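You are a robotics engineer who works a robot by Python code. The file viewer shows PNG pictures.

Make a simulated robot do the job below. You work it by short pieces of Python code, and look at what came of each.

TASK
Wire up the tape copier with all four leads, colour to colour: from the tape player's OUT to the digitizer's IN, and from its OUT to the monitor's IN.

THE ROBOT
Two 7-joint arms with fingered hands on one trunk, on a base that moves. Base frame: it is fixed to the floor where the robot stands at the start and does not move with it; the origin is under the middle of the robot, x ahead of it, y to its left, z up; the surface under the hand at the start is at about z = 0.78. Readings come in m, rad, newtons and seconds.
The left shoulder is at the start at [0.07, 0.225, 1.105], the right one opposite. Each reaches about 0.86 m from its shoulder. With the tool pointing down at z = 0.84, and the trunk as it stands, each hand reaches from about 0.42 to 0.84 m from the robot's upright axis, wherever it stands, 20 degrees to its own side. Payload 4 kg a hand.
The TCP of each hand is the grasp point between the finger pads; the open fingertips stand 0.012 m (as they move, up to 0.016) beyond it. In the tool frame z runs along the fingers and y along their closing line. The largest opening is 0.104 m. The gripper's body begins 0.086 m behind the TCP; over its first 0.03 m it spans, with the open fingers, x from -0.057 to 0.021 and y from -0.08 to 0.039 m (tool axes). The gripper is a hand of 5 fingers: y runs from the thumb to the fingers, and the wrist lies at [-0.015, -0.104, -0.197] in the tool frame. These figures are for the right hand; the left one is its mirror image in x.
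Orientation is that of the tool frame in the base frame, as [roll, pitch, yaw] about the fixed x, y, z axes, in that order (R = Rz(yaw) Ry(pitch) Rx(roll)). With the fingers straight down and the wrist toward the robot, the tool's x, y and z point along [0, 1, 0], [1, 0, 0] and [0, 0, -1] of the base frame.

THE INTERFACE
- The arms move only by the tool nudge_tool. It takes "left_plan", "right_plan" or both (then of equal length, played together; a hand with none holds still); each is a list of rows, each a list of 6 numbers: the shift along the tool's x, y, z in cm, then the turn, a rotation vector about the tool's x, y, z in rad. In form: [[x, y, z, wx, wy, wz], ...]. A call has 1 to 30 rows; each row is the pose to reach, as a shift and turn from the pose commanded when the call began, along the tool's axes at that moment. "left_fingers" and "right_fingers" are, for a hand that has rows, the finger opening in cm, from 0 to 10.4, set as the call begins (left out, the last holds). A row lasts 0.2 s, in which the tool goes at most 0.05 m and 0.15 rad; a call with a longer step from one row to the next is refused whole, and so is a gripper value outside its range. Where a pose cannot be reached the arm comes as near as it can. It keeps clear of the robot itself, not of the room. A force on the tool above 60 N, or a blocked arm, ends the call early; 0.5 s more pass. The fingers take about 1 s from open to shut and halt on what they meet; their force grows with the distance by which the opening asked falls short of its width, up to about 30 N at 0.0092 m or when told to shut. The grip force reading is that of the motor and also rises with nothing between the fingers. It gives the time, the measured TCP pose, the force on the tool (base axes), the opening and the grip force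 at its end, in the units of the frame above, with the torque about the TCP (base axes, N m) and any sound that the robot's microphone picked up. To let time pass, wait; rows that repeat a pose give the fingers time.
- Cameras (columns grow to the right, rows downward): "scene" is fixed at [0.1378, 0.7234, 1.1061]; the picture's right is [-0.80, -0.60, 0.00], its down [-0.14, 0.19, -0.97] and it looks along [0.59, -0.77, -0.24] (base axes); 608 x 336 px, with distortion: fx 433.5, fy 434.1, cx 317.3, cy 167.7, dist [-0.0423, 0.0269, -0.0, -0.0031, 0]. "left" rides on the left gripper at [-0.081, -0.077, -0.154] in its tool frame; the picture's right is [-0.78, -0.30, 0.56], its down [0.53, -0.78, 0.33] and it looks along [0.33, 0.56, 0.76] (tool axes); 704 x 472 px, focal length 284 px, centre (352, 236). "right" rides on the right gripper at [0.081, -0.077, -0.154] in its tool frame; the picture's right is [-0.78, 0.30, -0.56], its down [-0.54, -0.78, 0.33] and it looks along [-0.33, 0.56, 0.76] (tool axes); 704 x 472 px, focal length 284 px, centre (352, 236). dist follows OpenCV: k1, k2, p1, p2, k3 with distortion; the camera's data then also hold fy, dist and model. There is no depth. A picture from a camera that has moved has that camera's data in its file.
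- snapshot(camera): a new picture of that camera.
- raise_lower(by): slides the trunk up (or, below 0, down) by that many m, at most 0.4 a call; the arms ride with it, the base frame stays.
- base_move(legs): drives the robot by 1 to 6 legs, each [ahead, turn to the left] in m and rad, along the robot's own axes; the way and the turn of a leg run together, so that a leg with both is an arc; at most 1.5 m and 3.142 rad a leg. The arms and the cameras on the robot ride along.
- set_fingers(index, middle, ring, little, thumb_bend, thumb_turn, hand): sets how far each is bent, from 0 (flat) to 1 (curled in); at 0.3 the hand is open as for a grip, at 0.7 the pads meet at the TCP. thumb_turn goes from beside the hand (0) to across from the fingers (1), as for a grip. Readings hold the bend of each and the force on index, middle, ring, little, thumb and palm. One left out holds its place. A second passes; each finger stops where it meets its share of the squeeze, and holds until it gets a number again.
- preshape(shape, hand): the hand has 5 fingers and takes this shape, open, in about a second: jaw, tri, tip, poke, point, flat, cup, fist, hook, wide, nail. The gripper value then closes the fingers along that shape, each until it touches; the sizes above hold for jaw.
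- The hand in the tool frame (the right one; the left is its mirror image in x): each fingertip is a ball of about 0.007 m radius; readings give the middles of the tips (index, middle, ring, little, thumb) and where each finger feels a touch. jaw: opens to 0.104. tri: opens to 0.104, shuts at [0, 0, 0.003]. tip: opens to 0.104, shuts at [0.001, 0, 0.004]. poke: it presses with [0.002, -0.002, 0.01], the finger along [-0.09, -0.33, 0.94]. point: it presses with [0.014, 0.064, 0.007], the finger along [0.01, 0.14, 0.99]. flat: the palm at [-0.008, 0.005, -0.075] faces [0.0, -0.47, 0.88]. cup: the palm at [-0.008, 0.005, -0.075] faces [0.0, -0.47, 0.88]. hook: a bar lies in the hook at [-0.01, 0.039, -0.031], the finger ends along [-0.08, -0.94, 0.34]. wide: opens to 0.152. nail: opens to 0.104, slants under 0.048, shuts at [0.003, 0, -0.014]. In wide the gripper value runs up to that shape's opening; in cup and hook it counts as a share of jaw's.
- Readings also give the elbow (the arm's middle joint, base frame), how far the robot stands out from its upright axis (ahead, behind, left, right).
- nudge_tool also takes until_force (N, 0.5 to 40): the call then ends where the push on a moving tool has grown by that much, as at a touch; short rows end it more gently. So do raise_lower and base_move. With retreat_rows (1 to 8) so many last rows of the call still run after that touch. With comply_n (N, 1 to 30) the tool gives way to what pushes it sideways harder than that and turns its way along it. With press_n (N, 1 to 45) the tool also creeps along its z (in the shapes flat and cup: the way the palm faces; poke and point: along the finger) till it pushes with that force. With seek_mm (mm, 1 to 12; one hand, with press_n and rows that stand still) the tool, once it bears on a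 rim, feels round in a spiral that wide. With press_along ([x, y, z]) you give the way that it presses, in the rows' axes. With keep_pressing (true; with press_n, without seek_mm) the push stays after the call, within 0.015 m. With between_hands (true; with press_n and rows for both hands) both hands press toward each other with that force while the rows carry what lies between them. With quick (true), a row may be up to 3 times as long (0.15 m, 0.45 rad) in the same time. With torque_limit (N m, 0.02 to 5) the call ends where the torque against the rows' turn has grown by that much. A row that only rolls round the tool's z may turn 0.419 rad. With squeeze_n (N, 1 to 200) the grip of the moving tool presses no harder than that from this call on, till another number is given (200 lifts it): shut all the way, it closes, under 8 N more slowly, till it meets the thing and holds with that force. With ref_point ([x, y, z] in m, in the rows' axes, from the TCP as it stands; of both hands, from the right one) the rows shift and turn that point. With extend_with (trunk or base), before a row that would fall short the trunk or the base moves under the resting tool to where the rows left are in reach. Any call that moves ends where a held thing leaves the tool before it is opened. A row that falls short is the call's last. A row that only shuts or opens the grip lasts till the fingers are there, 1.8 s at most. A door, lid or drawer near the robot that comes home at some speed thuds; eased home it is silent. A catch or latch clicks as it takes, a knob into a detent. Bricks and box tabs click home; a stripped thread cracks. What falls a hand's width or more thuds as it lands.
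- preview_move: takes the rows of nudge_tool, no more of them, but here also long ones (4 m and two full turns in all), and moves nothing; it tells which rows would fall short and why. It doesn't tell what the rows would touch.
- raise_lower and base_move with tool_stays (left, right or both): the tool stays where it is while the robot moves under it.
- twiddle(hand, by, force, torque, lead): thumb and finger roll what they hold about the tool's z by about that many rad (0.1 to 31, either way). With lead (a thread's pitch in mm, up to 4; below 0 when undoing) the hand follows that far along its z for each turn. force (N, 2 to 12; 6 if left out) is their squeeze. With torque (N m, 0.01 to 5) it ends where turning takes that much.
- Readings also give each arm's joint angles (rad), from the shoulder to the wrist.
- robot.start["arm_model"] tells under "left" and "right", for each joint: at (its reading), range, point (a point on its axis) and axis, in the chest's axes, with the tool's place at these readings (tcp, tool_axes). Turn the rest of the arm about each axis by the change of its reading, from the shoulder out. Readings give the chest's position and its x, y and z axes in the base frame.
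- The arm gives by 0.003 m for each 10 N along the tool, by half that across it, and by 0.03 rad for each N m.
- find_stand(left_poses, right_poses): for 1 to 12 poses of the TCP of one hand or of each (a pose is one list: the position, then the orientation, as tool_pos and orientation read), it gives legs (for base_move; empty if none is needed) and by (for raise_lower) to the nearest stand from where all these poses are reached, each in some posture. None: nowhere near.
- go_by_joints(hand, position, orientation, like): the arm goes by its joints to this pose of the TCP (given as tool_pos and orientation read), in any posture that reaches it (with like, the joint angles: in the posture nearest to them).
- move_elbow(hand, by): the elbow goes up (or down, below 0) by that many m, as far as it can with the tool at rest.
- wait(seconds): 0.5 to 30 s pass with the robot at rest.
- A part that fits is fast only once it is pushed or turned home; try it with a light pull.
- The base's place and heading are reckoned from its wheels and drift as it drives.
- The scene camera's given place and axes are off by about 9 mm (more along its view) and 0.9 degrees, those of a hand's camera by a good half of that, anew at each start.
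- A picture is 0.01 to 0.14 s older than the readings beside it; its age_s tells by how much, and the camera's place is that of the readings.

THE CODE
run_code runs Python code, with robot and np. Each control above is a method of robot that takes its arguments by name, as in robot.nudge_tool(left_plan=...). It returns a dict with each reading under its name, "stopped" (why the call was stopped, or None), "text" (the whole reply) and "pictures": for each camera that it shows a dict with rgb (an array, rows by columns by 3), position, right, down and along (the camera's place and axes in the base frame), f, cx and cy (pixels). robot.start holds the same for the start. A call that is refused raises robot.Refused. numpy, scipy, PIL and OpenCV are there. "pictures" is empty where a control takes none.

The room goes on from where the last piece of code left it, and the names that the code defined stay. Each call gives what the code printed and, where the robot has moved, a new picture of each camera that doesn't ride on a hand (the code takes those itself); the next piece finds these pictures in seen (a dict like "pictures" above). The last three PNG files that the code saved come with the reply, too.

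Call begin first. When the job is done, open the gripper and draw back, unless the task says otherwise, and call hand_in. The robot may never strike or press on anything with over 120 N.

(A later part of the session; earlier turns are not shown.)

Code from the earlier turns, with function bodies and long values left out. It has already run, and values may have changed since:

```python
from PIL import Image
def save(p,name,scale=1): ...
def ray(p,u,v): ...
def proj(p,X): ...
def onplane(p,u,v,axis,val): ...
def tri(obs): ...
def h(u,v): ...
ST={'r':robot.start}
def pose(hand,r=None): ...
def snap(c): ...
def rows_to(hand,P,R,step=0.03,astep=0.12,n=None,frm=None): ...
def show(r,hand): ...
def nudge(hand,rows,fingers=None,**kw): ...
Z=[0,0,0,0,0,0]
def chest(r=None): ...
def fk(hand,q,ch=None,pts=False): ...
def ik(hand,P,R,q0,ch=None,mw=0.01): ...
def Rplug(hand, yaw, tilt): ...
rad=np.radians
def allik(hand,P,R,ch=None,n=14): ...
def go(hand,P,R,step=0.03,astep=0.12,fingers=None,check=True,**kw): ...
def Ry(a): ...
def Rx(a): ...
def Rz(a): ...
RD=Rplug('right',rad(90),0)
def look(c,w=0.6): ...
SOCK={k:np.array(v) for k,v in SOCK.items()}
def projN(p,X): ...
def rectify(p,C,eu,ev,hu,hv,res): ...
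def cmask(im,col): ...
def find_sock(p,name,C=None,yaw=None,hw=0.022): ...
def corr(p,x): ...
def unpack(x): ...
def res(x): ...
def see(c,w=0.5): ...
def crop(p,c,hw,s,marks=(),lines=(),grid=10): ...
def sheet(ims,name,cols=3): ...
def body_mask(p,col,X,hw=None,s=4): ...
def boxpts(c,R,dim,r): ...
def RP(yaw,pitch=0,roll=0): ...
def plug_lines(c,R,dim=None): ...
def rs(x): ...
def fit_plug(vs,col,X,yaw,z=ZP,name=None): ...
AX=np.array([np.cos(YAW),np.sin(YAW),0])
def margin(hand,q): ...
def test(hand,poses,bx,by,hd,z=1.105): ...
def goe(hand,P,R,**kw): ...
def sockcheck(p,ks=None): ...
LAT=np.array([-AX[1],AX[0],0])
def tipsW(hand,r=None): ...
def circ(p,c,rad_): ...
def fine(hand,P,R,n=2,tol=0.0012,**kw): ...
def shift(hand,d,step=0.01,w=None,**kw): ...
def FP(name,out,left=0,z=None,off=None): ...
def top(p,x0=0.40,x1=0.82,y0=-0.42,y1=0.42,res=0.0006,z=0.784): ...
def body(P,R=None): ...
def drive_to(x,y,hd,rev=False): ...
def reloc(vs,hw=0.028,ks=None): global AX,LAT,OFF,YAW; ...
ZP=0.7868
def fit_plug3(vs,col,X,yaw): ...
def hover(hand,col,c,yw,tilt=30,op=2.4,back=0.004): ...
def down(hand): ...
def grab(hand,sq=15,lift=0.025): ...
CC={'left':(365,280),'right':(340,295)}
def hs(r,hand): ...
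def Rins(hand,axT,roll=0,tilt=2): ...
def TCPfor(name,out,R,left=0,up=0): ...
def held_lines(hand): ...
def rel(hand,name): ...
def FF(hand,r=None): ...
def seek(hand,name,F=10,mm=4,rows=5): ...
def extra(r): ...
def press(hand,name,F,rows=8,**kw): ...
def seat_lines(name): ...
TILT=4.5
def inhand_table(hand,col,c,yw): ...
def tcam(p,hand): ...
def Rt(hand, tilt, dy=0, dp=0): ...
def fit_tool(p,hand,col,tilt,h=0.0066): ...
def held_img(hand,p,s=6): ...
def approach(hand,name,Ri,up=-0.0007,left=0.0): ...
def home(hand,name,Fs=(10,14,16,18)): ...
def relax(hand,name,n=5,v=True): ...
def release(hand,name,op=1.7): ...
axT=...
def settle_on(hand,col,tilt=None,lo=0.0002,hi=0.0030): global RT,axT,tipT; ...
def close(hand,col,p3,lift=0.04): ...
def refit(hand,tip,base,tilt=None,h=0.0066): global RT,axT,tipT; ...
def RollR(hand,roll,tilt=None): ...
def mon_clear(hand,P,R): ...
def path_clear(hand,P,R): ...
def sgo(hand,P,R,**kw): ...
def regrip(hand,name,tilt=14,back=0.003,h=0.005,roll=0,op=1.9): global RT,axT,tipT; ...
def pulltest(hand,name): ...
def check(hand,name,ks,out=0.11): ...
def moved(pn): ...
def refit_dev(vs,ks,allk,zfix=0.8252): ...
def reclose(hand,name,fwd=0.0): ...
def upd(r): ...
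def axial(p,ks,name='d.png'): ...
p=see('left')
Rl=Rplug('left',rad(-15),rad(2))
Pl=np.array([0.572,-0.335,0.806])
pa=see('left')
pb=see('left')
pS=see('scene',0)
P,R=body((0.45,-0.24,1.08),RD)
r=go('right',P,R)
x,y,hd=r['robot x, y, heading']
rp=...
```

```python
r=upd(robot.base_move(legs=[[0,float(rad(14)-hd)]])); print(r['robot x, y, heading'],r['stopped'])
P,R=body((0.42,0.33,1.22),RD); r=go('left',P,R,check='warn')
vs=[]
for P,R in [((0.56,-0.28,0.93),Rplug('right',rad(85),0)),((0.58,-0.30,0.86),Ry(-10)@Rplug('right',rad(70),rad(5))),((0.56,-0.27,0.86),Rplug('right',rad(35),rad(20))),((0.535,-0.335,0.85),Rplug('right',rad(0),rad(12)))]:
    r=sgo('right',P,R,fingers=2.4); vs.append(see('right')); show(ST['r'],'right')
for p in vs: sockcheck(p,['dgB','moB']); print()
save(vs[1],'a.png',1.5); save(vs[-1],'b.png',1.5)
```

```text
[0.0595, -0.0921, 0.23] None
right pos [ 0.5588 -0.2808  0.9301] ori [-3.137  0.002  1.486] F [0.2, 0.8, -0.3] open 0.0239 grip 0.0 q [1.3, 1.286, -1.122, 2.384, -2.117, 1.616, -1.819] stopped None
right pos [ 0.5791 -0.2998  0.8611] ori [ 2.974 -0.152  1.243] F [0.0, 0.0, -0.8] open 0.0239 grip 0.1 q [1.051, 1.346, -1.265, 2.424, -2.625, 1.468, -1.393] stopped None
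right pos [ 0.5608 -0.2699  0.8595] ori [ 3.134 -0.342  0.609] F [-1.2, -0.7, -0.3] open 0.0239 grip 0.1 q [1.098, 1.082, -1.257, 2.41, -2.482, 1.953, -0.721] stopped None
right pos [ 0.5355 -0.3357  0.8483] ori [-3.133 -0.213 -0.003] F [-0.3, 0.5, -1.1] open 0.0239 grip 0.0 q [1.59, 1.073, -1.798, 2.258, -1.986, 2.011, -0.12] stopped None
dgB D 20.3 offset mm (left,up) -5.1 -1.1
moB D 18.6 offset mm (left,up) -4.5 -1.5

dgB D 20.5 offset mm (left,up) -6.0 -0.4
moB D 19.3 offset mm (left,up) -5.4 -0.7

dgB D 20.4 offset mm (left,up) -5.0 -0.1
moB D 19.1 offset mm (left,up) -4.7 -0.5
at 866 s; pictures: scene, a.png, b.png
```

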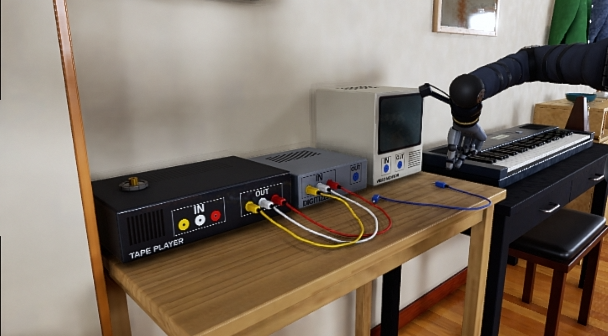

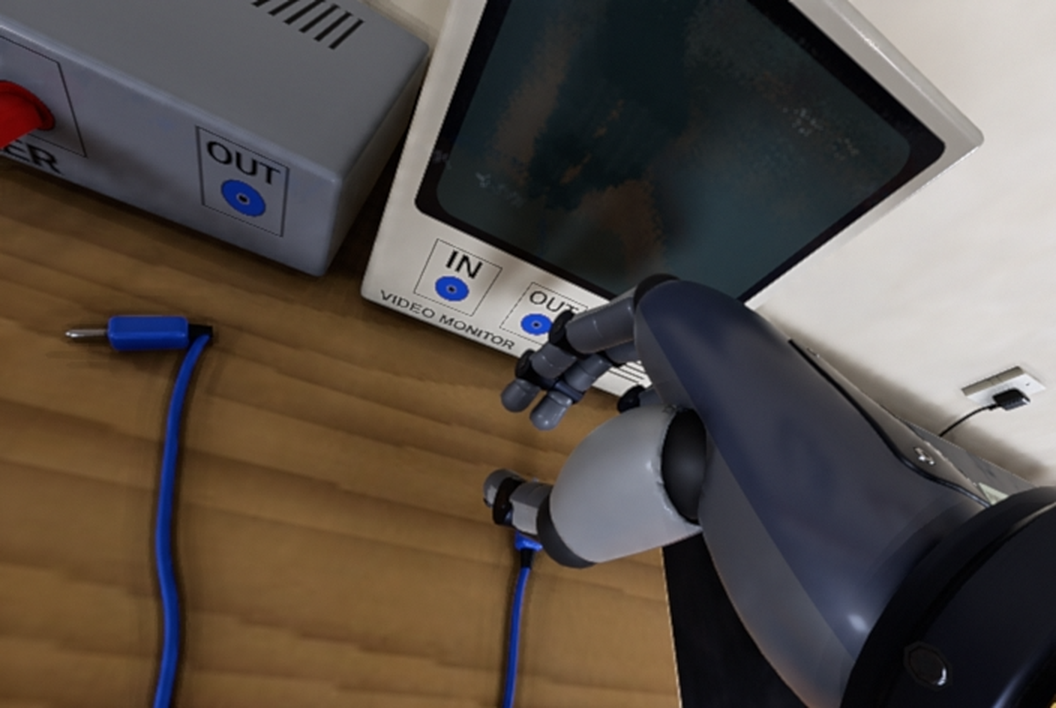

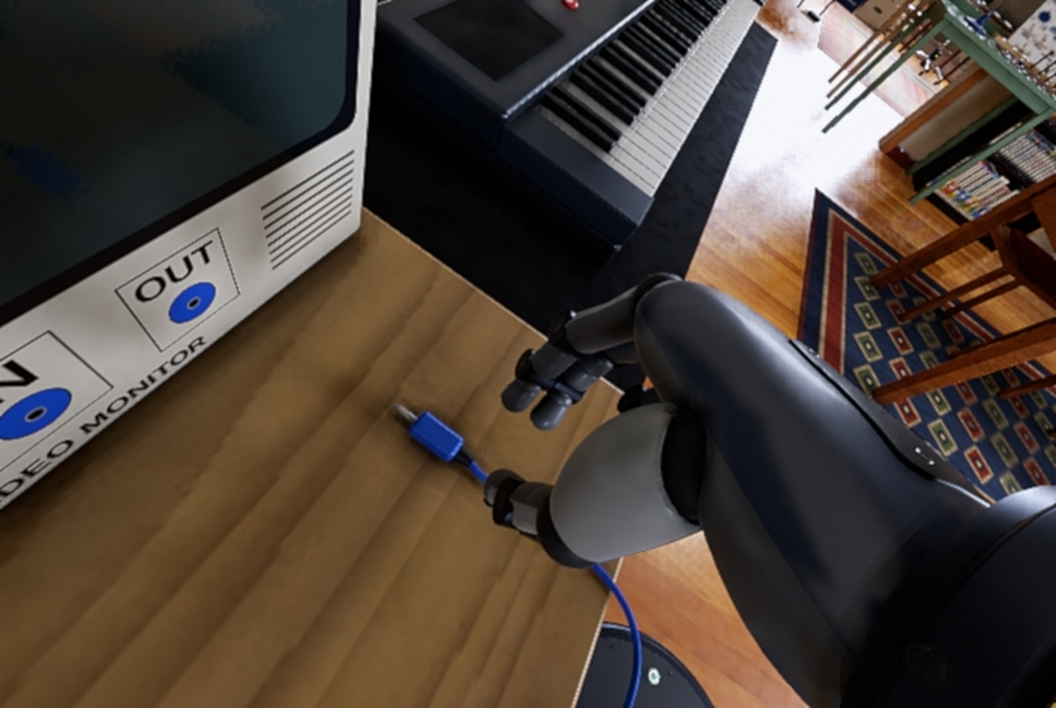

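```python
refit_dev(vs,['dgB','moB'],list(SOCK),zfix=0.8246)
for k in ('dgB','moB'):
    ob=[(p,*b[0]) for p in vs for b in [find_sock(p,k)] if b]; print(k,SOCK[k],tri(ob))
c,yw,e=fit_plug([vs[-1]],'B',(0.57,-0.342),rad(-10),z=ZP); print(c,np.degrees(yw),e)
r=upd(robot.move_elbow(hand='right',by=0.08)); show(r,'right'); print(r['right_elbow'])
R=Rplug('right',yw,rad(TILT)); print(mon_clear('right',c+[0,0,0.006],R),mon_clear('right',c+[0,0,0.03],R))
print(robot.preview_move(right_plan=rows_to('right',c+[0,0,0.006],R))['text'])
print(mon_clear('right',FP('moB',0.015,0,0.831),RollR('right',-8)),mon_clear('right',FP('moB',0.015,0,0.831),RollR('right',0)))
```

```text
shift along/left mm -0.5 -5.2 turn -0.17 rms 0.56 6
dgB [ 0.7158 -0.1657  0.8245] (array([ 0.7178, -0.1655,  0.8221]), [array([ 0.3, -0.3]), array([-0.7,  0. ]), array([0.8, 0.1])])
moB [ 0.6933 -0.2817  0.8245] (array([ 0.6941, -0.2815,  0.8236]), [array([ 0.5, -0. ]), array([-0.6, -0.1]), array([0.2, 0.3])])
[ 0.5664 -0.344   0.7868] -13.507140101658871 0.3526914678290944
right pos [ 0.5354 -0.3358  0.8484] ori [-3.135 -0.214 -0.005] F [-0.5, -0.1, -0.1] open 0.0239 grip 0.0 q [2.019, 0.96, -2.292, 2.26, -1.843, 1.768, -0.03] stopped None
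[0.424, -0.5103, 1.1646]
{'cam': 0.008, 'wrist': 0.088, 'stalk': 0.065, 'thumb': 0.095} {'cam': 0.008, 'wrist': 0.088, 'stalk': 0.065, 'thumb': 0.095}
every row is in reach
right fingertips at the last pose, as now bent (base frame): [[0.571, -0.363, 0.79], [0.554, -0.359, 0.789], [0.54, -0.329, 0.847], [0.528, -0.325, 0.853], [0.572, -0.323, 0.791]]
{'cam': 0.027, 'wrist': 0.037, 'stalk': 0.04, 'thumb': -0.002} {'cam': 0.004, 'wrist': 0.016, 'stalk': 0.017, 'thumb': -0.002}
at 867 s; pictures: scene
```

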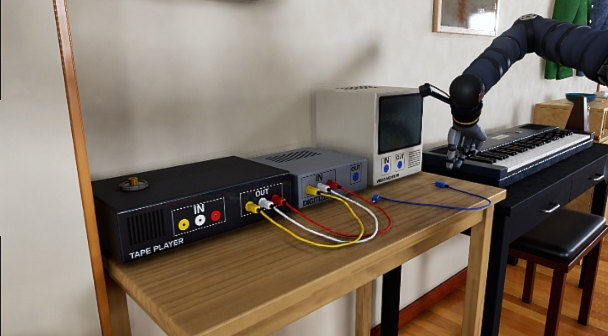

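```python
hy=yw+rad(4); R=Rplug('right',hy,rad(TILT)); G=c-RP(yw)[:,0]*0.002
print(mon_clear('right',G+[0,0,0.006],R))
r=go('right',G+[-0.008,0,0.03],R,step=0.006,astep=0.04,until_force=3); upd(robot.wait(seconds=.5))
print(fine('right',G+[0,0,0.022],R,until_force=3))
p3,ok=settle_on('right','B',lo=0.0008,hi=0.003)
if ok: close('right','B',p3,lift=0.03)
else: sheet([held_img('right',p3)],'b.png',1)
```

```text
{'cam': 0.016, 'wrist': 0.097, 'stalk': 0.073, 'thumb': 0.099}
[ 0.0012  0.0006 -0.001 ]
z [0.5659, -0.342, 0.7927] touch [None, [-0.0118, 0.0168, 0.0122], None, None, None] ff [0.1, 2.0, 0.0, 0.0, 0.0, 0.0] F [-0.72, -0.86, 2.27]
  plug ahead/left mm [-0.9 -2.5] yaw -8.2 fit 0.81
  plug ahead/left mm [ 2.8 -0.1] yaw -4.4 fit 0.53
F [0.19, -0.12, 0.2] open 0.0246 grip 0.1 ff [0.0, 0.4, 0.0, 0.1, 0.1, 0.0] tips [[0.0083, 0.0191, 0.0028], [-0.0081, 0.019, 0.0033], [0.0007, -0.0197, 0.003]] touch [[-0.0123, 0.0167, 0.0118]] stop  []
F [-0.19, -0.06, 0.73] open 0.0101 grip 6.1 ff [2.4, 4.2, 0.0, 0.0, 5.9, 0.1] tips [[0.0089, 0.0121, 0.0043], [-0.008, 0.0122, 0.0045], [-0.0006, -0.0112, 0.0041]] touch [[0.0099, 0.0074, 0.0043], [-0.0083, 0.0074, 0.0054], [0.0, -0.0054, 0.0031]] stop  []
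F [-0.37, -0.31, 0.65] open 0.0087 grip 15.8 ff [6.6, 8.6, 0.0, 0.0, 14.5, 0.0] tips [[0.008, 0.0132, 0.0031], [-0.0082, 0.0107, 0.004], [-0.0006, -0.0112, 0.0041]] touch [[0.0084, 0.0084, 0.0032], [-0.0075, 0.0067, 0.0045], [0.0005, -0.0058, 0.0035]] stop  []
F [-0.3, -1.2, -1.0] open 0.0087 grip 16.2 ff [6.6, 7.9, 0.1, 0.0, 14.5, 0.0] tips [[0.008, 0.0132, 0.0031], [-0.0082, 0.0107, 0.004], [-0.0006, -0.0112, 0.0041]] touch [[0.0085, 0.0085, 0.0024], [-0.0082, 0.0073, 0.0039], [-0.0006, -0.0059, 0.0022]] stop  []
at 884 s; pictures: scene, b.png
```

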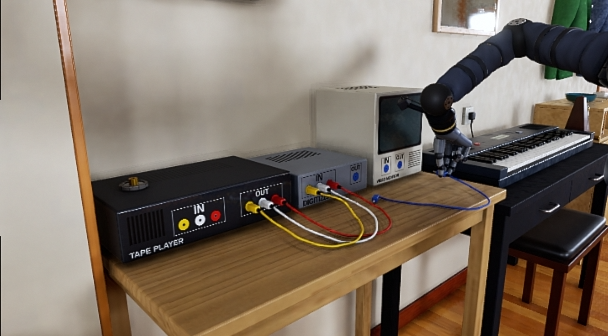

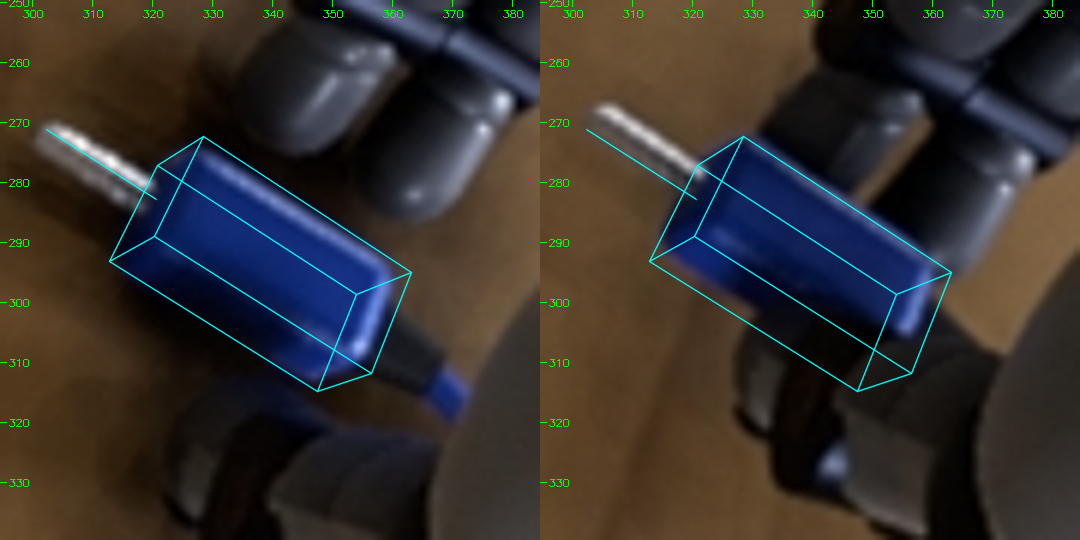

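```python
refit('right',(303,268),(321.5,280.3))
Ri=Rins('right',axT,roll=-10,tilt=TILT)
r=shift('right',-AX*0.025+[0,0,0.01],step=0.006,until_force=3)
r=sgo('right',TCPfor('moB',0.115,Ri,up=0.004),Ri,step=0.006,astep=0.04,until_force=3); hs(r,'right'); show(r,'right')
v1=see('right'); sockcheck(v1,['moB'])
print(path_clear('right',TCPfor('moB',0.0,Ri),Ri),mon_clear('right',TCPfor('moB',-0.008,Ri),Ri))
print(robot.preview_move(right_plan=rows_to('right',TCPfor('moB',-0.014,Ri),Ri))['text'])
sheet([held_img('right',v1)],'a.png',1); save(v1,'b.png',1.5)
```

```text
refit [ 3.1 -1. ] -6.9 [ 0.35  0.02 -0.45  0.15 -0.51] [0.0303 0.0044 0.009 ]
F [0.1, -0.3, -0.1] open 0.0083 grip 16.6 ff [5.9, 8.7, 0.0, 0.0, 14.5, 0.1] tips [[0.008, 0.0132, 0.0031], [-0.0082, 0.0107, 0.004], [-0.0006, -0.0112, 0.0041]] touch [[0.009, 0.0075, 0.0033], [-0.008, 0.0068, 0.0041], [-0.0002, -0.006, 0.0029]] stop  []
right pos [ 0.5491 -0.253   0.8334] ori [ 2.971 -0.06  -0.039] F [0.1, -0.3, -0.1] open 0.0083 grip 16.6 q [1.861, 0.538, -2.196, 1.927, -1.543, 1.864, 0.012] stopped None
moB D 19.4 offset mm (left,up) 2.5 2.0
0.017 {'cam': 0.043, 'wrist': 0.052, 'stalk': 0.05, 'thumb': 0.009}
every row is in reach
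right fingertips at the last pose, as now bent (base frame): [[0.684, -0.291, 0.832], [0.669, -0.289, 0.83], [0.649, -0.261, 0.895], [0.636, -0.259, 0.899], [0.677, -0.267, 0.827]]
at 890 s; pictures: scene, a.png, b.png
```

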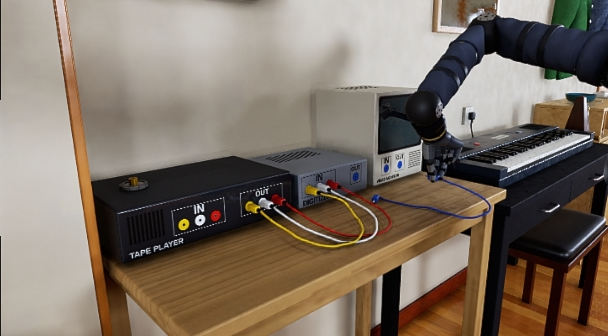

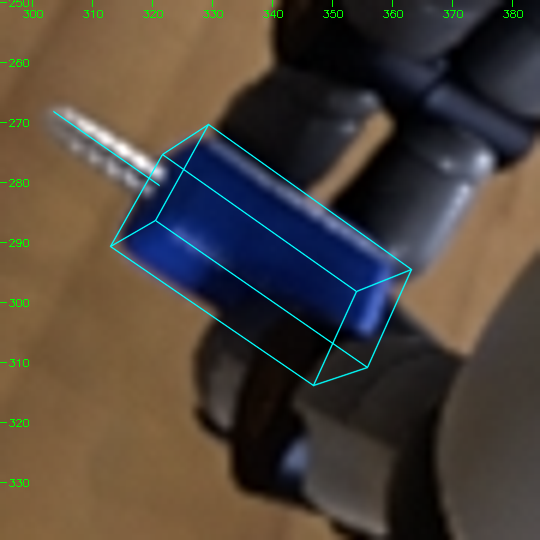

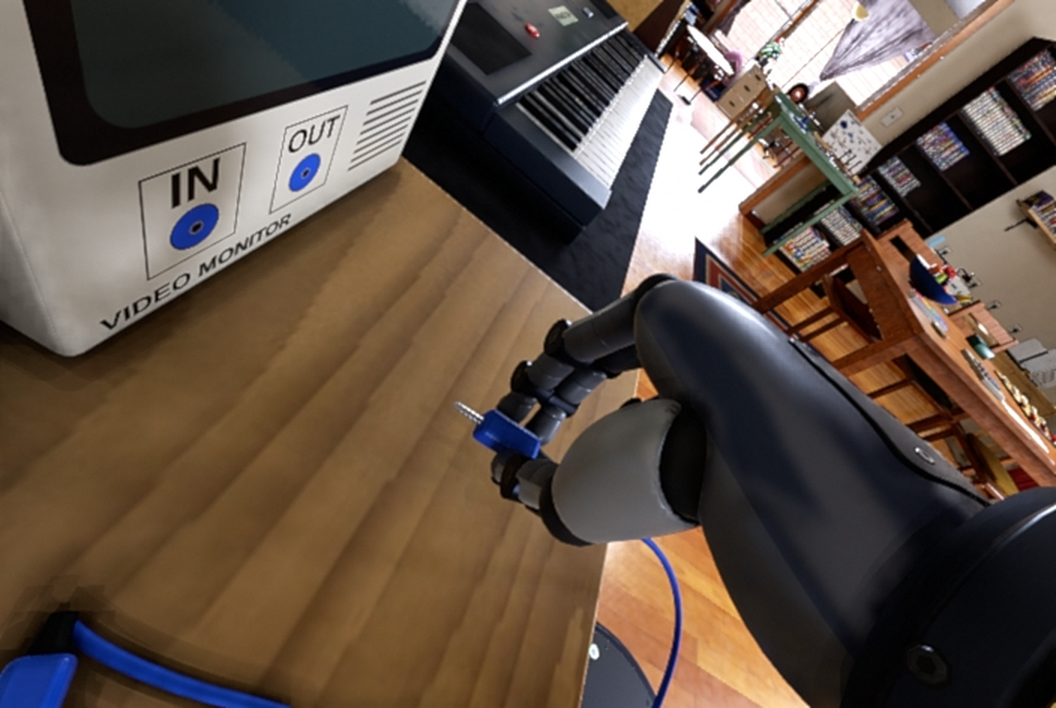

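```python
sgo('right',TCPfor('moB',0.04,Ri,up=0.001),Ri,step=0.005,until_force=3); hs(ST['r'],'right')
approach('right','moB',Ri,up=-0.0005,left=0.0008)
r=nudge('right',[Z]*2,squeeze_n=18)
r=press('right','moB',7,rows=8)
if rel('right','moB')[0]>5.5: ok=home('right','moB',(10,))
pS=see('scene',0); Image.fromarray(crop(pS,(390,140),60,8,grid=0)).save('a.png')
```

```text
F [0.5, -0.3, -0.5] open 0.0084 grip 16.2 ff [5.6, 9.9, 0.1, 0.0, 15.4, 0.0] tips [[0.0093, 0.0115, 0.0035], [-0.0082, 0.0107, 0.004], [-0.0006, -0.0112, 0.0041]] touch [[0.0089, 0.0075, 0.0029], [-0.0077, 0.0075, 0.0025], [0.0006, -0.0053, 0.0029]] stop  []
approach [array([-11. ,   0.4,  -0.7]), array([-10.5,   1.6,   0.5]), array([-6.9,  0.8, -0.8])] [-0.4 -0.2 -0.2]
touch [-1.2  1.6  0.7] [-1.4  0.1 -0.3] True []
F [-1.39, 0.29, -0.28] open 0.0095 grip 15.9 ff [6.2, 8.5, 0.1, 0.0, 14.5, 0.1] tips [[0.0093, 0.0115, 0.0035], [-0.0104, 0.0106, 0.0044], [-0.0007, -0.011, 0.0029]] touch [[0.0091, 0.0069, 0.0035], [-0.0083, 0.006, 0.0044], [-0.0008, -0.0061, 0.0033]] stop  []
press 7 [-0.5  0.6  1.1] [-5.4 -0.9  0.2] T [0.0, 0.0, -0.02] []
F [-5.52, -0.01, 0.25] open 0.0086 grip 18.0 ff [7.8, 9.3, 0.0, 0.0, 16.3, 0.0] tips [[0.008, 0.012, 0.0035], [-0.0093, 0.0112, 0.0038], [-0.0007, -0.011, 0.0029]] touch [[0.0086, 0.0073, 0.0027], [-0.0093, 0.0058, 0.0035], [-0.0009, -0.0059, 0.0023]] stop  []
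at 905 s; pictures: scene, a.png
```

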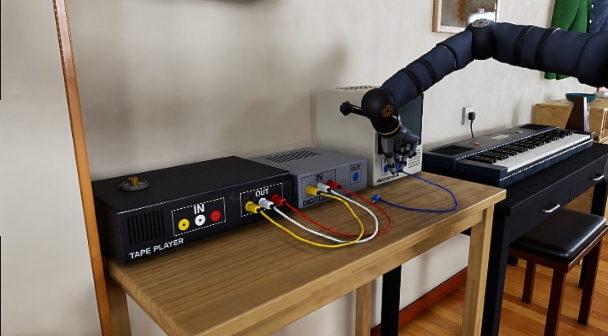

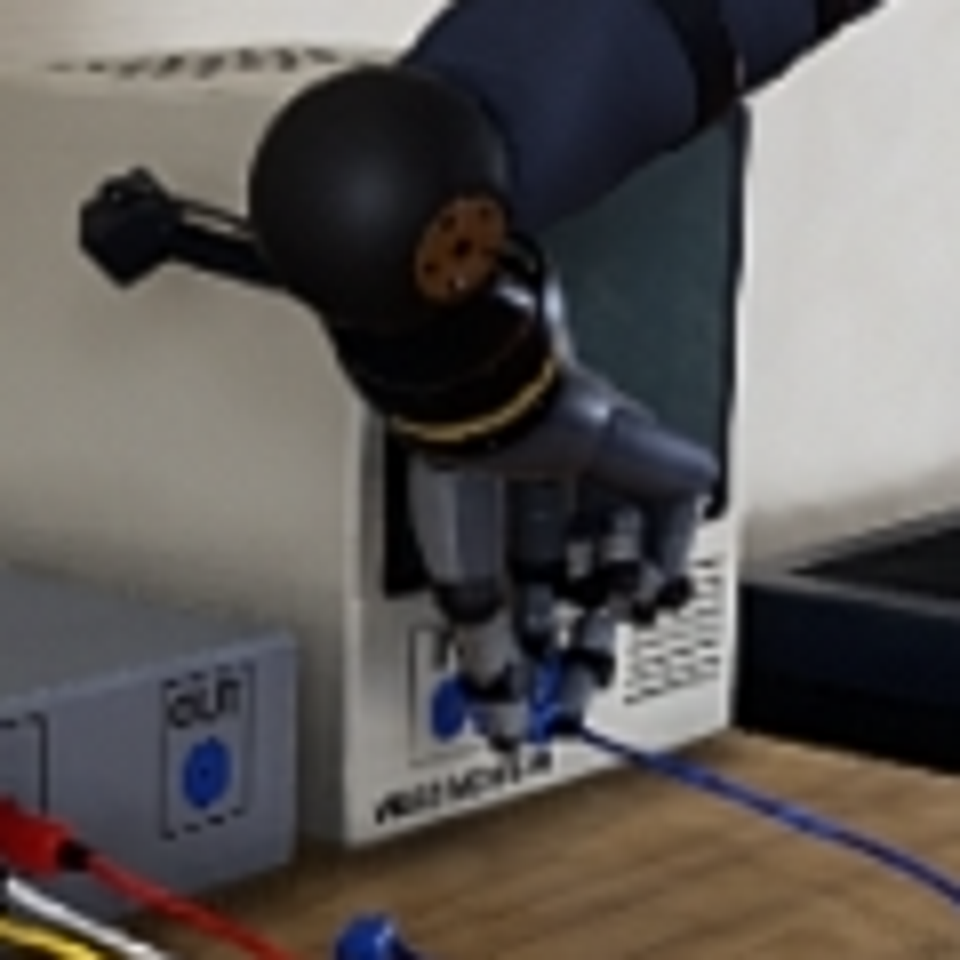

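```python
r=shift('right',-AX*0.004,step=0.002); r=shift('right',[0,0,-0.002]-LAT*0.0005,step=0.001); upd(robot.wait(seconds=.5)); print(rel('right','moB'),FF('right'))
r=shift('right',AX*0.012,step=0.001,until_force=3); upd(robot.wait(seconds=.5)); print('touch',rel('right','moB'),FF('right'))
r=press('right','moB',7,rows=8)
if rel('right','moB')[0]<3: r=seek('right','moB',F=8,mm=4)
```

```text
[ 0.2  0.1 -1.6] [-0.2 -0.6  0. ]
touch [ 3.3  0.3 -0.1] [-1.4 -1.6  0.1]
press 7 [ 6.5  1.  -2.7] [-3.3 -2.6  0. ] T [0.03, 0.03, -0.04] []
F [-3.71, -1.99, 0.02] open 0.0092 grip 17.6 ff [9.7, 9.3, 0.0, 0.1, 16.3, 0.0] tips [[0.0076, 0.0121, 0.0031], [-0.0078, 0.0109, 0.0029], [0.0001, -0.0114, 0.0023]] touch [[0.0089, 0.0077, 0.0027], [-0.0081, 0.0064, 0.003], [0.0003, -0.0062, 0.0025]] stop  []
at 911 s; pictures: scene
```

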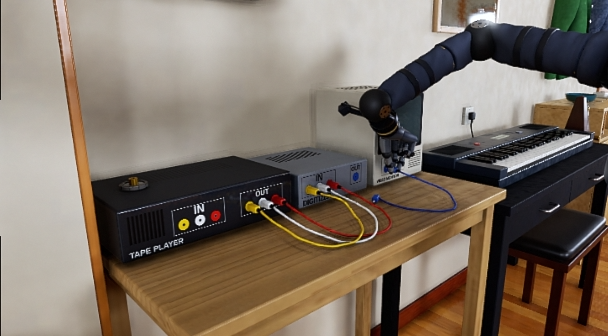

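```python
r=shift('right',-LAT*0.0008,step=0.001)
ok=home('right','moB',(10,12)); upd(robot.wait(seconds=.5)); print(ok,rel('right','moB'),FF('right'))
```

```text
press 10 [ 9.6  0.3 -2.1] [-7.4 -2.8  0.2] T [0.01, 0.02, -0.11] []
F [-7.82, -1.55, 0.25] open 0.0092 grip 18.0 ff [9.2, 9.4, 0.1, 0.0, 15.9, 0.0] tips [[0.0076, 0.0121, 0.0031], [-0.0078, 0.0109, 0.0029], [0.0001, -0.0114, 0.0023]] touch [[0.0095, 0.0083, 0.0025], [-0.0082, 0.0059, 0.003], [-0.001, -0.0057, 0.0031]] stop  []
   >>> heard: snap at 916.5
press 12 [13.8  0.8 -0.9] [-9.9 -2.7  0.5] T [-0.01, -0.07, -0.15] ['heard: snap']
F [-10.26, -1.0, 0.49] open 0.0084 grip 18.2 ff [12.3, 8.9, 0.0, 0.0, 15.8, 0.0] tips [[0.0076, 0.0121, 0.0031], [-0.0078, 0.0109, 0.0029], [0.0001, -0.0114, 0.0023]] touch [[0.0082, 0.0077, 0.0027], [-0.0076, 0.0054, 0.0053], [-0.0002, -0.0059, 0.0033]] stop  ['heard: snap']
True [13.8  0.8 -1. ] [-10.5  -2.4   0.2]
at 917 s; pictures: scene
```

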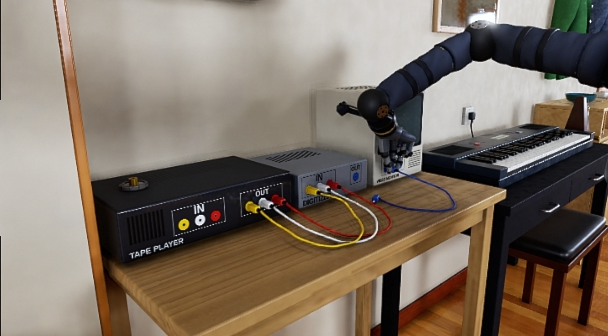

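```python
relax('right','moB',v=False); print(rel('right','moB'),FF('right')); pulltest('right','moB'); release('right','moB',op=2.0)
r=shift('right',-AX*0.055,step=0.01,until_force=3)
p=see('right'); axial(p,['moB']); save(p,'a.png',1.5)
r=sgo('right',(0.56,-0.24,0.89),Rplug('right',rad(40),rad(TILT)),step=0.015,fingers=2.4)
r=sgo('right',(0.59,-0.20,0.88),Rplug('right',rad(100),rad(TILT)),step=0.015)
pw=see('right'); Image.fromarray(top(pw,y0=-0.5,y1=0.25)).save('c.png'); sockcheck(pw,['dgB'])
```

```text
[12.2  0.5 -1.5] [-1.2 -0.9 -0.6]
  pull [11.9  0.7 -1.3] [ 2.9  0.1 -1.5] []
F [-1.03, 0.74, -0.37] open 0.0196 grip 0.0 ff [0.9, 0.0, 0.1, 0.1, 0.0, 0.1] tips [[0.0078, 0.0199, 0.0036], [-0.0078, 0.016, 0.004], [0.0013, -0.0174, 0.0029]] touch [[0.0188, 0.0368, -0.0337]] stop  []
[]
F [-0.1, 0.2, 0.4] open 0.0184 grip 0.0 ff [0.0, 0.0, 0.1, 0.0, 0.0, 0.0] tips [[0.0077, 0.0166, 0.0042], [-0.0093, 0.0167, 0.0045], [-0.0008, -0.0183, 0.0035]] touch [] stop  []
F [0.1, -0.1, -0.2] open 0.0184 grip 0.0 ff [0.0, 0.0, 0.0, 0.0, 0.0, 0.1] tips [[0.0077, 0.0166, 0.0042], [-0.0093, 0.0167, 0.0045], [-0.0008, -0.0183, 0.0035]] touch [] stop  []
dgB D 20.3 offset mm (left,up) 0.3 0.2
at 935 s; pictures: scene, d.png, a.png, c.png
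```

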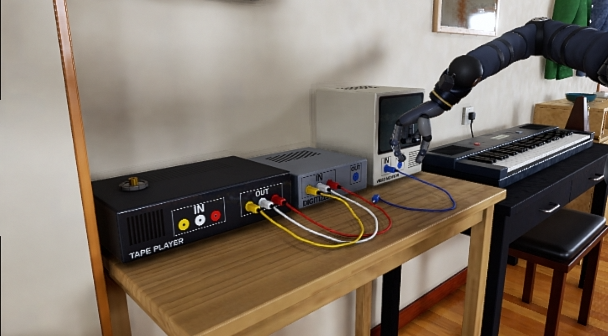

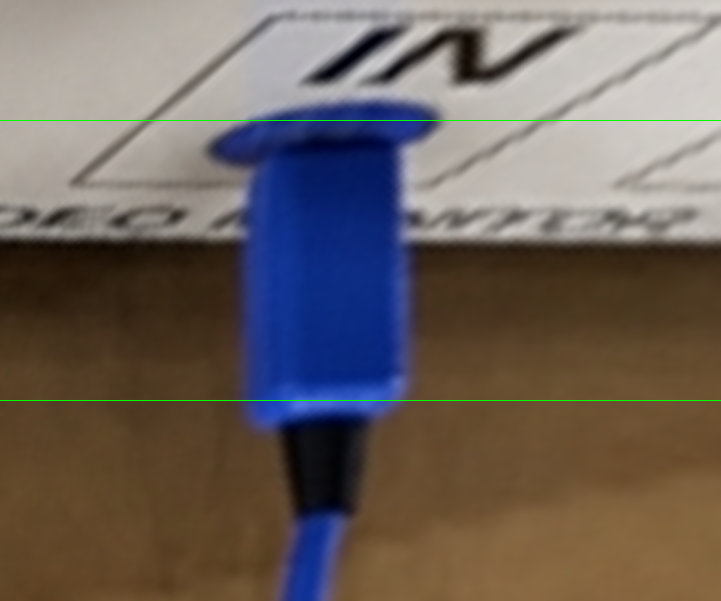

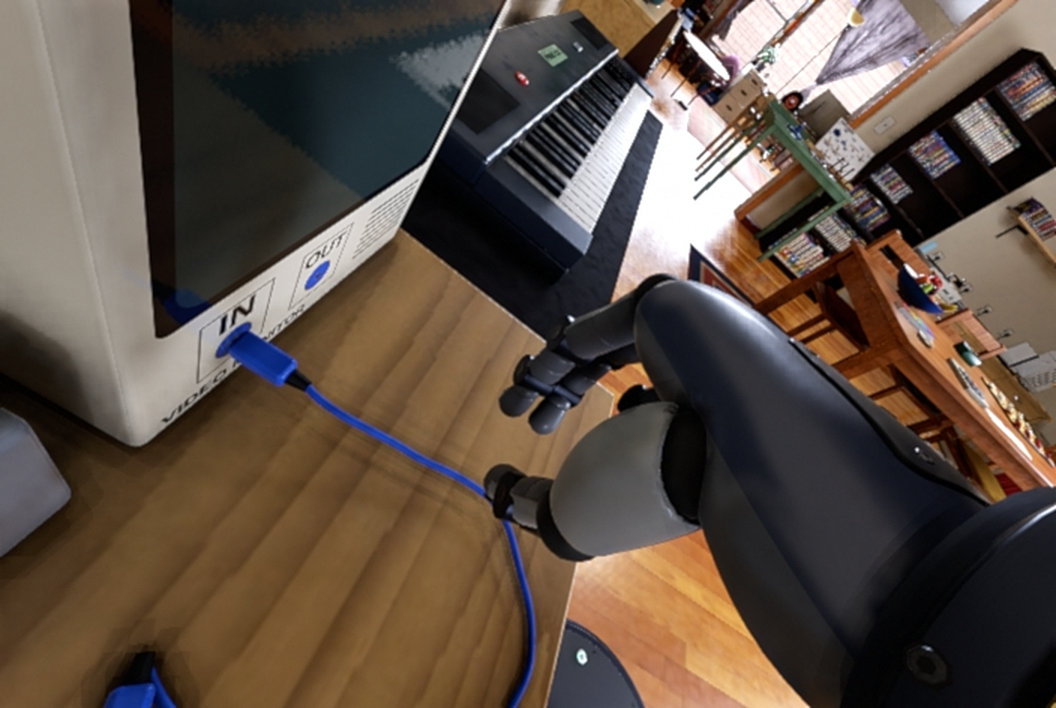

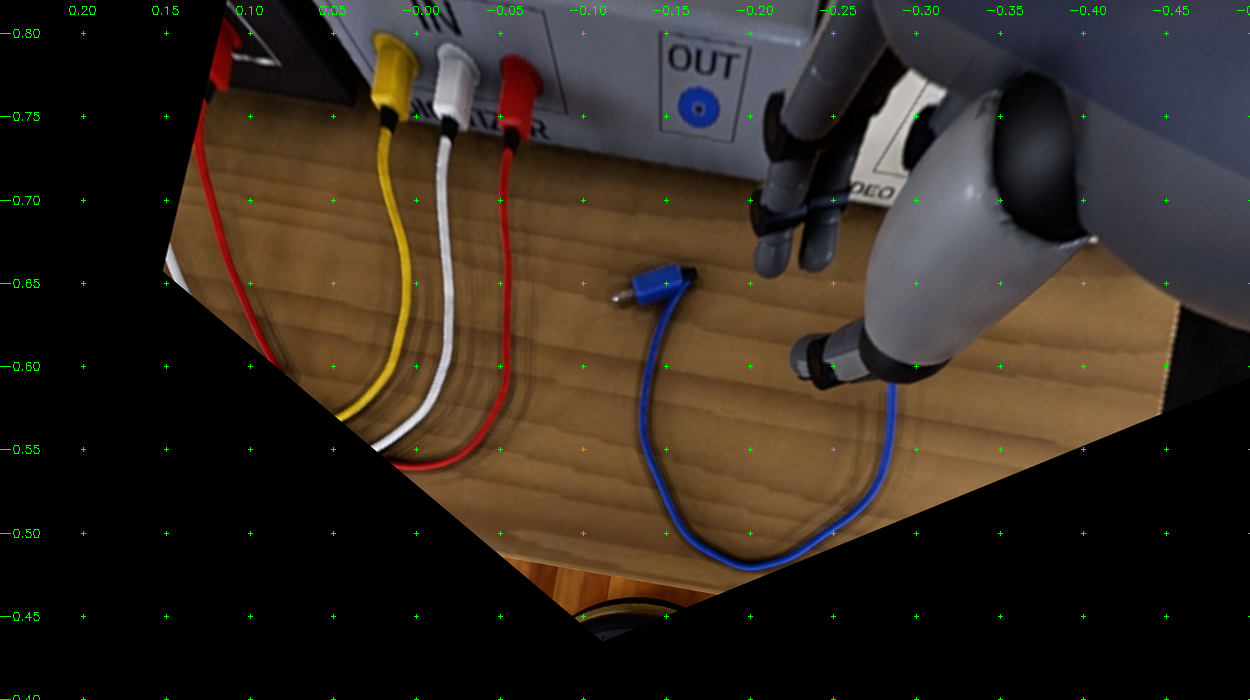

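```python
c,yw,e=fit_plug([pw],'B',(0.648,-0.145),rad(105),z=ZP); print(c,np.degrees(yw),e)
r=sgo('right',c+[-0.012,-0.025,0.065],Rplug('right',rad(82),rad(TILT)),step=0.012,fingers=3.0)
p1=see('right'); c,yw,e=fit_plug([p1],'B',c,yw,z=ZP,name='a.png'); print(c,np.degrees(yw),e,(SOCK['dgB']-c)@AX)
hy=yw-rad(25); G=c+RP(yw)[:,0]*0.001
def pad_lines(p,G,hy,op):
    R=Rplug('right',hy,rad(TILT)); T=np.array(ST['r']['right_fingertips'])[[0,1,4]]
    W=G+[0,0,0.0066]+T@R.T; W[:,2]=0.784
    return sum([[(w+0.007*np.array([np.cos(t),np.sin(t),0]),w+0.007*np.array([np.cos(t+.3),np.sin(t+.3),0])) for t in np.arange(0,6.3,.3)] for w in W],[])
Image.fromarray(crop(p1,projN(p1,c),55,8,lines=pad_lines(p1,G,hy,3))).save('b.png')
```

```text
[ 0.6468 -0.1458  0.7868] 100.28718175595132 1.0372082637920934
[ 0.6461 -0.146   0.7868] 101.62910565168637 0.7500322329993474 0.07204898863707151
at 938 s; pictures: scene, a.png, b.png
```

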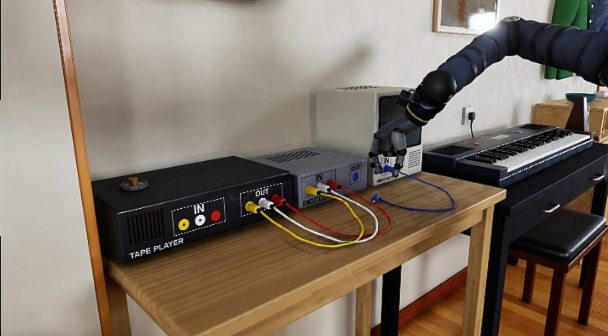

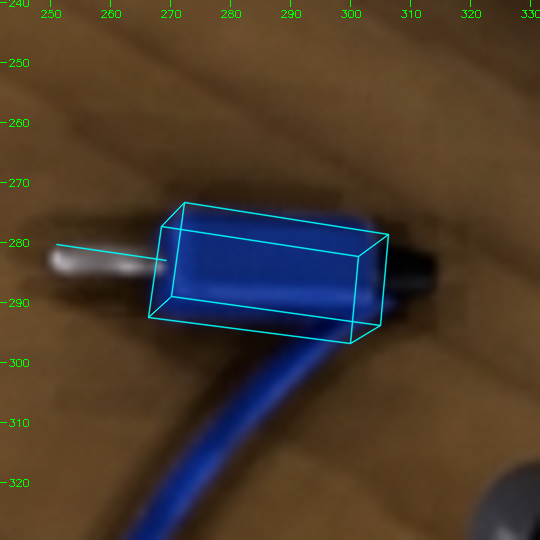

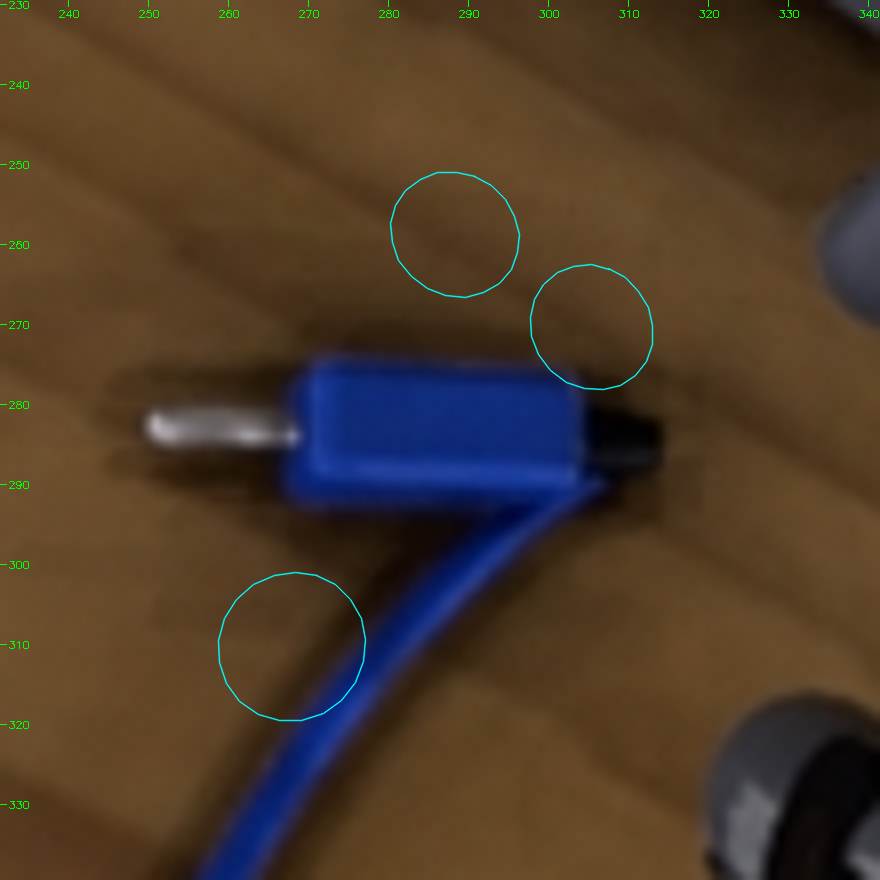

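```python
p=see('right'); save(p,'a.png',2)
print(pose('right'))
```

```text
(array([ 0.6333, -0.1711,  0.8504]), array([[ 0.131 ,  0.9914,  0.0042],
       [ 0.988 , -0.1309,  0.0821],
       [ 0.0819, -0.0066, -0.9966]]))
at 938 s; pictures: scene, a.png
```

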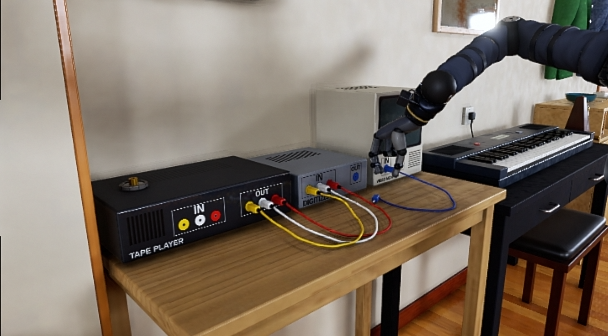

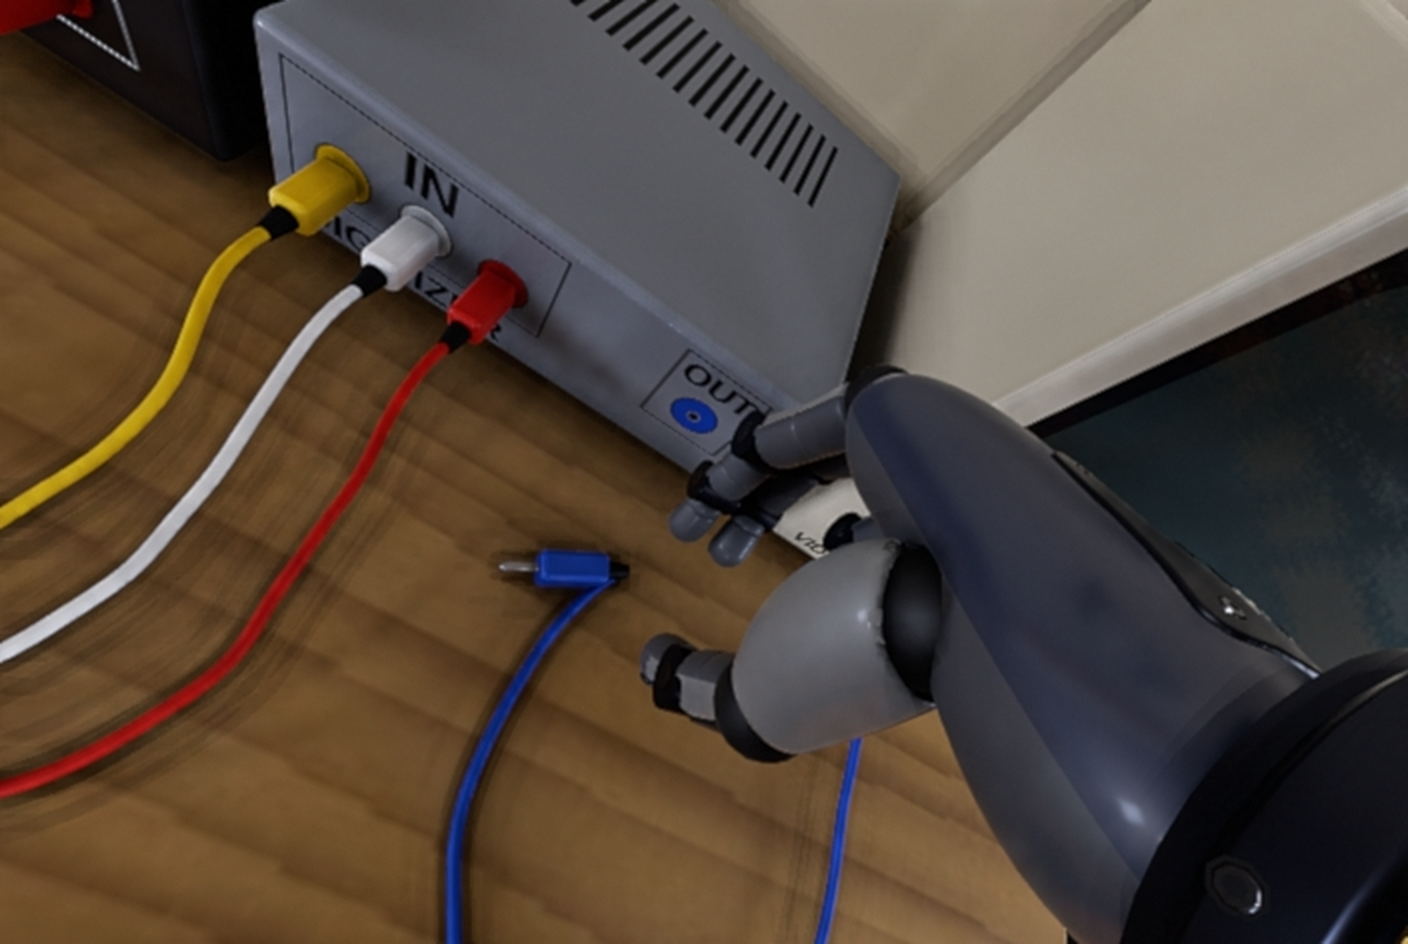

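```python
c=np.array([0.646,-0.146,ZP]); print(c, ST['r']['right_fingertips'])
ims=[]
for hy,df,dl in [(80,0.004,0.001),(70,0.003,0.001),(90,0.006,0.002)]:
    a=RP(rad(107))[:,0]; l=-RP(rad(107))[:,1]
    G=c+a*df+l*dl
    ims.append(crop(p,projN(p,c),50,5,lines=pad_lines(p,G,rad(hy),3.0)+plug_lines(c,RP(rad(107)))))
sheet(ims,'a.png',3)
```

```text
[ 0.646  -0.146   0.7868] [[0.009, 0.022, 0.0042], [-0.0088, 0.0219, 0.0044], [-0.0246, -0.007, -0.0551], [-0.035, -0.0087, -0.0625], [0.0005, -0.0229, 0.003]]
at 938 s; pictures: a.png
```

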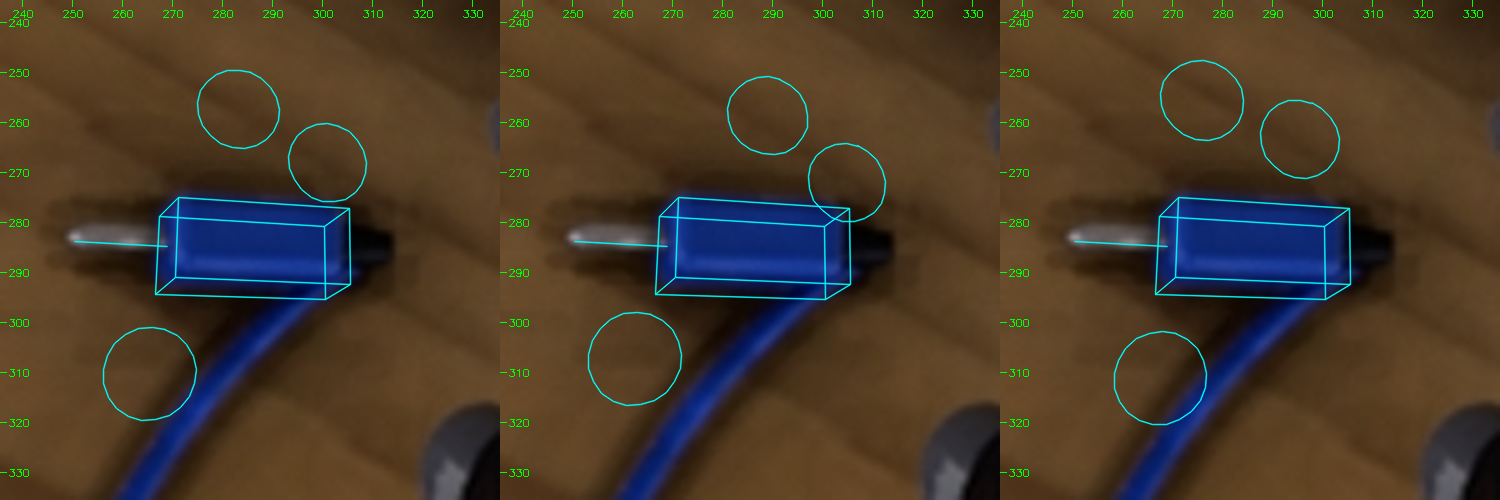

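```python
a=RP(rad(107))[:,0]; l=-RP(rad(107))[:,1]
G=c+a*0.0045+l*0.002; hy=rad(78); Rg=Rplug('right',hy,rad(TILT))
print('clear',path_clear('right',G+[0,0,0.0066],Rg))
sgo('right',G+[0,0,0.026],Rg,step=0.01); upd(robot.wait(seconds=.5)); print(fine('right',G+[0,0,0.022],Rg))
p=see('right'); hs(ST['r'],'right')
P,R=pose('right'); print(P-G)
sheet([crop(p,projN(p,c),60,5,lines=pad_lines(p,G,hy,3.0)+plug_lines(c,RP(rad(107)))),crop(p,projN(p,c),150,2)],'a.png',2)
```

```text
clear 0.097
[-0.0016 -0.0001 -0.0012]
F [-0.12, 0.17, 0.0] open 0.0274 grip 0.0 ff [0.1, 0.0, 0.0, 0.1, 0.0, 0.0] tips [[0.009, 0.022, 0.0042], [-0.0088, 0.0219, 0.0044], [0.0005, -0.0229, 0.003]] touch [] stop  []
[-0.0016 -0.0001  0.0209]
at 943 s; pictures: scene, a.png
```

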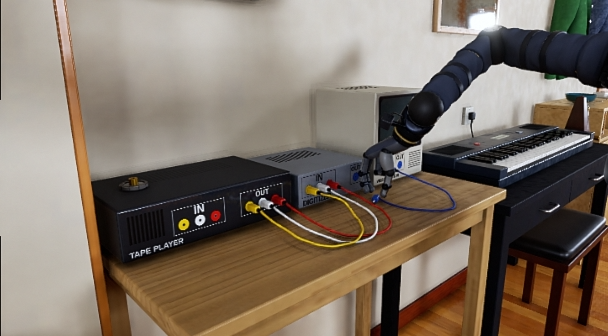

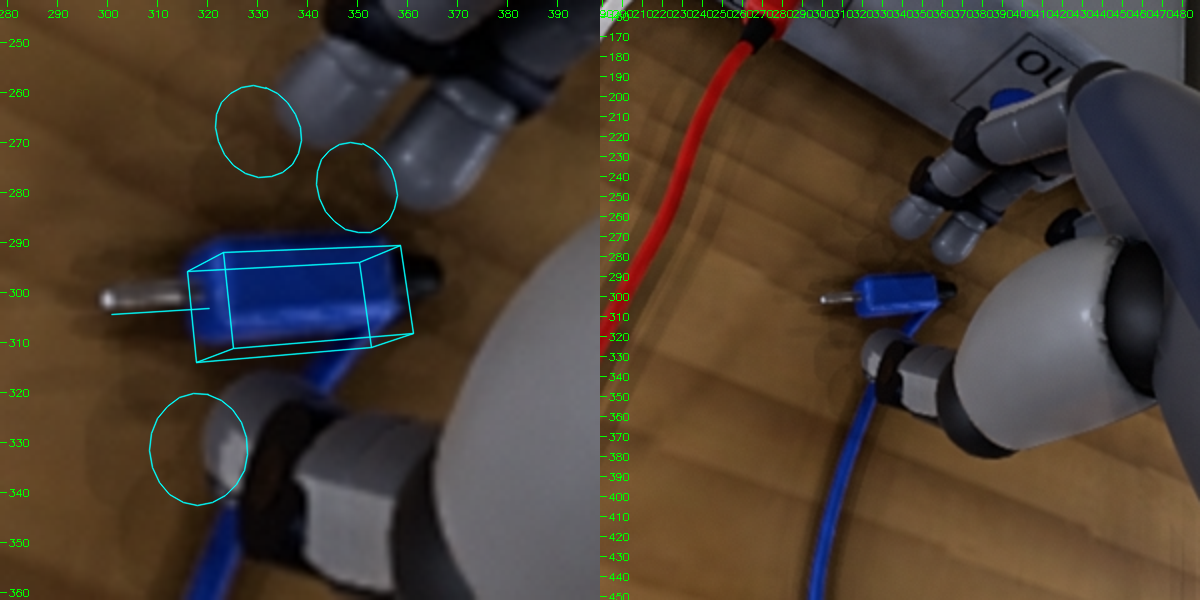

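```python
shift('right',l*0.003+a*0.0005,step=0.002); upd(robot.wait(seconds=.5))
shift('right',[0,0,-0.008],step=0.003); upd(robot.wait(seconds=.5))
p=see('right'); P,R=pose('right'); print(P-G)
c2=c+l*0.002
im1=crop(p,projN(p,c),60,5,lines=pad_lines(p,np.r_[P[:2],ZP],hy,3.0)+plug_lines(c2,RP(rad(107))))
r=shift('right',[0,0,-0.011],step=0.001,until_force=2.0); upd(robot.wait(seconds=.5)); hs(ST['r'],'right'); print(pose('right')[0])
p=see('right')
sheet([im1,crop(p,projN(p,c),60,5)],'a.png',2)
```

```text
[0.0018 0.0014 0.0126]
F [-0.11, -0.39, 1.58] open 0.0272 grip 0.0 ff [0.0, 2.0, 0.0, 0.0, 0.0, 0.1] tips [[0.009, 0.022, 0.0042], [-0.0088, 0.0219, 0.0044], [0.0005, -0.0229, 0.003]] touch [[-0.0134, 0.0199, 0.012]] stop  []
[ 0.648  -0.1397  0.7927]
at 950 s; pictures: scene, a.png
```

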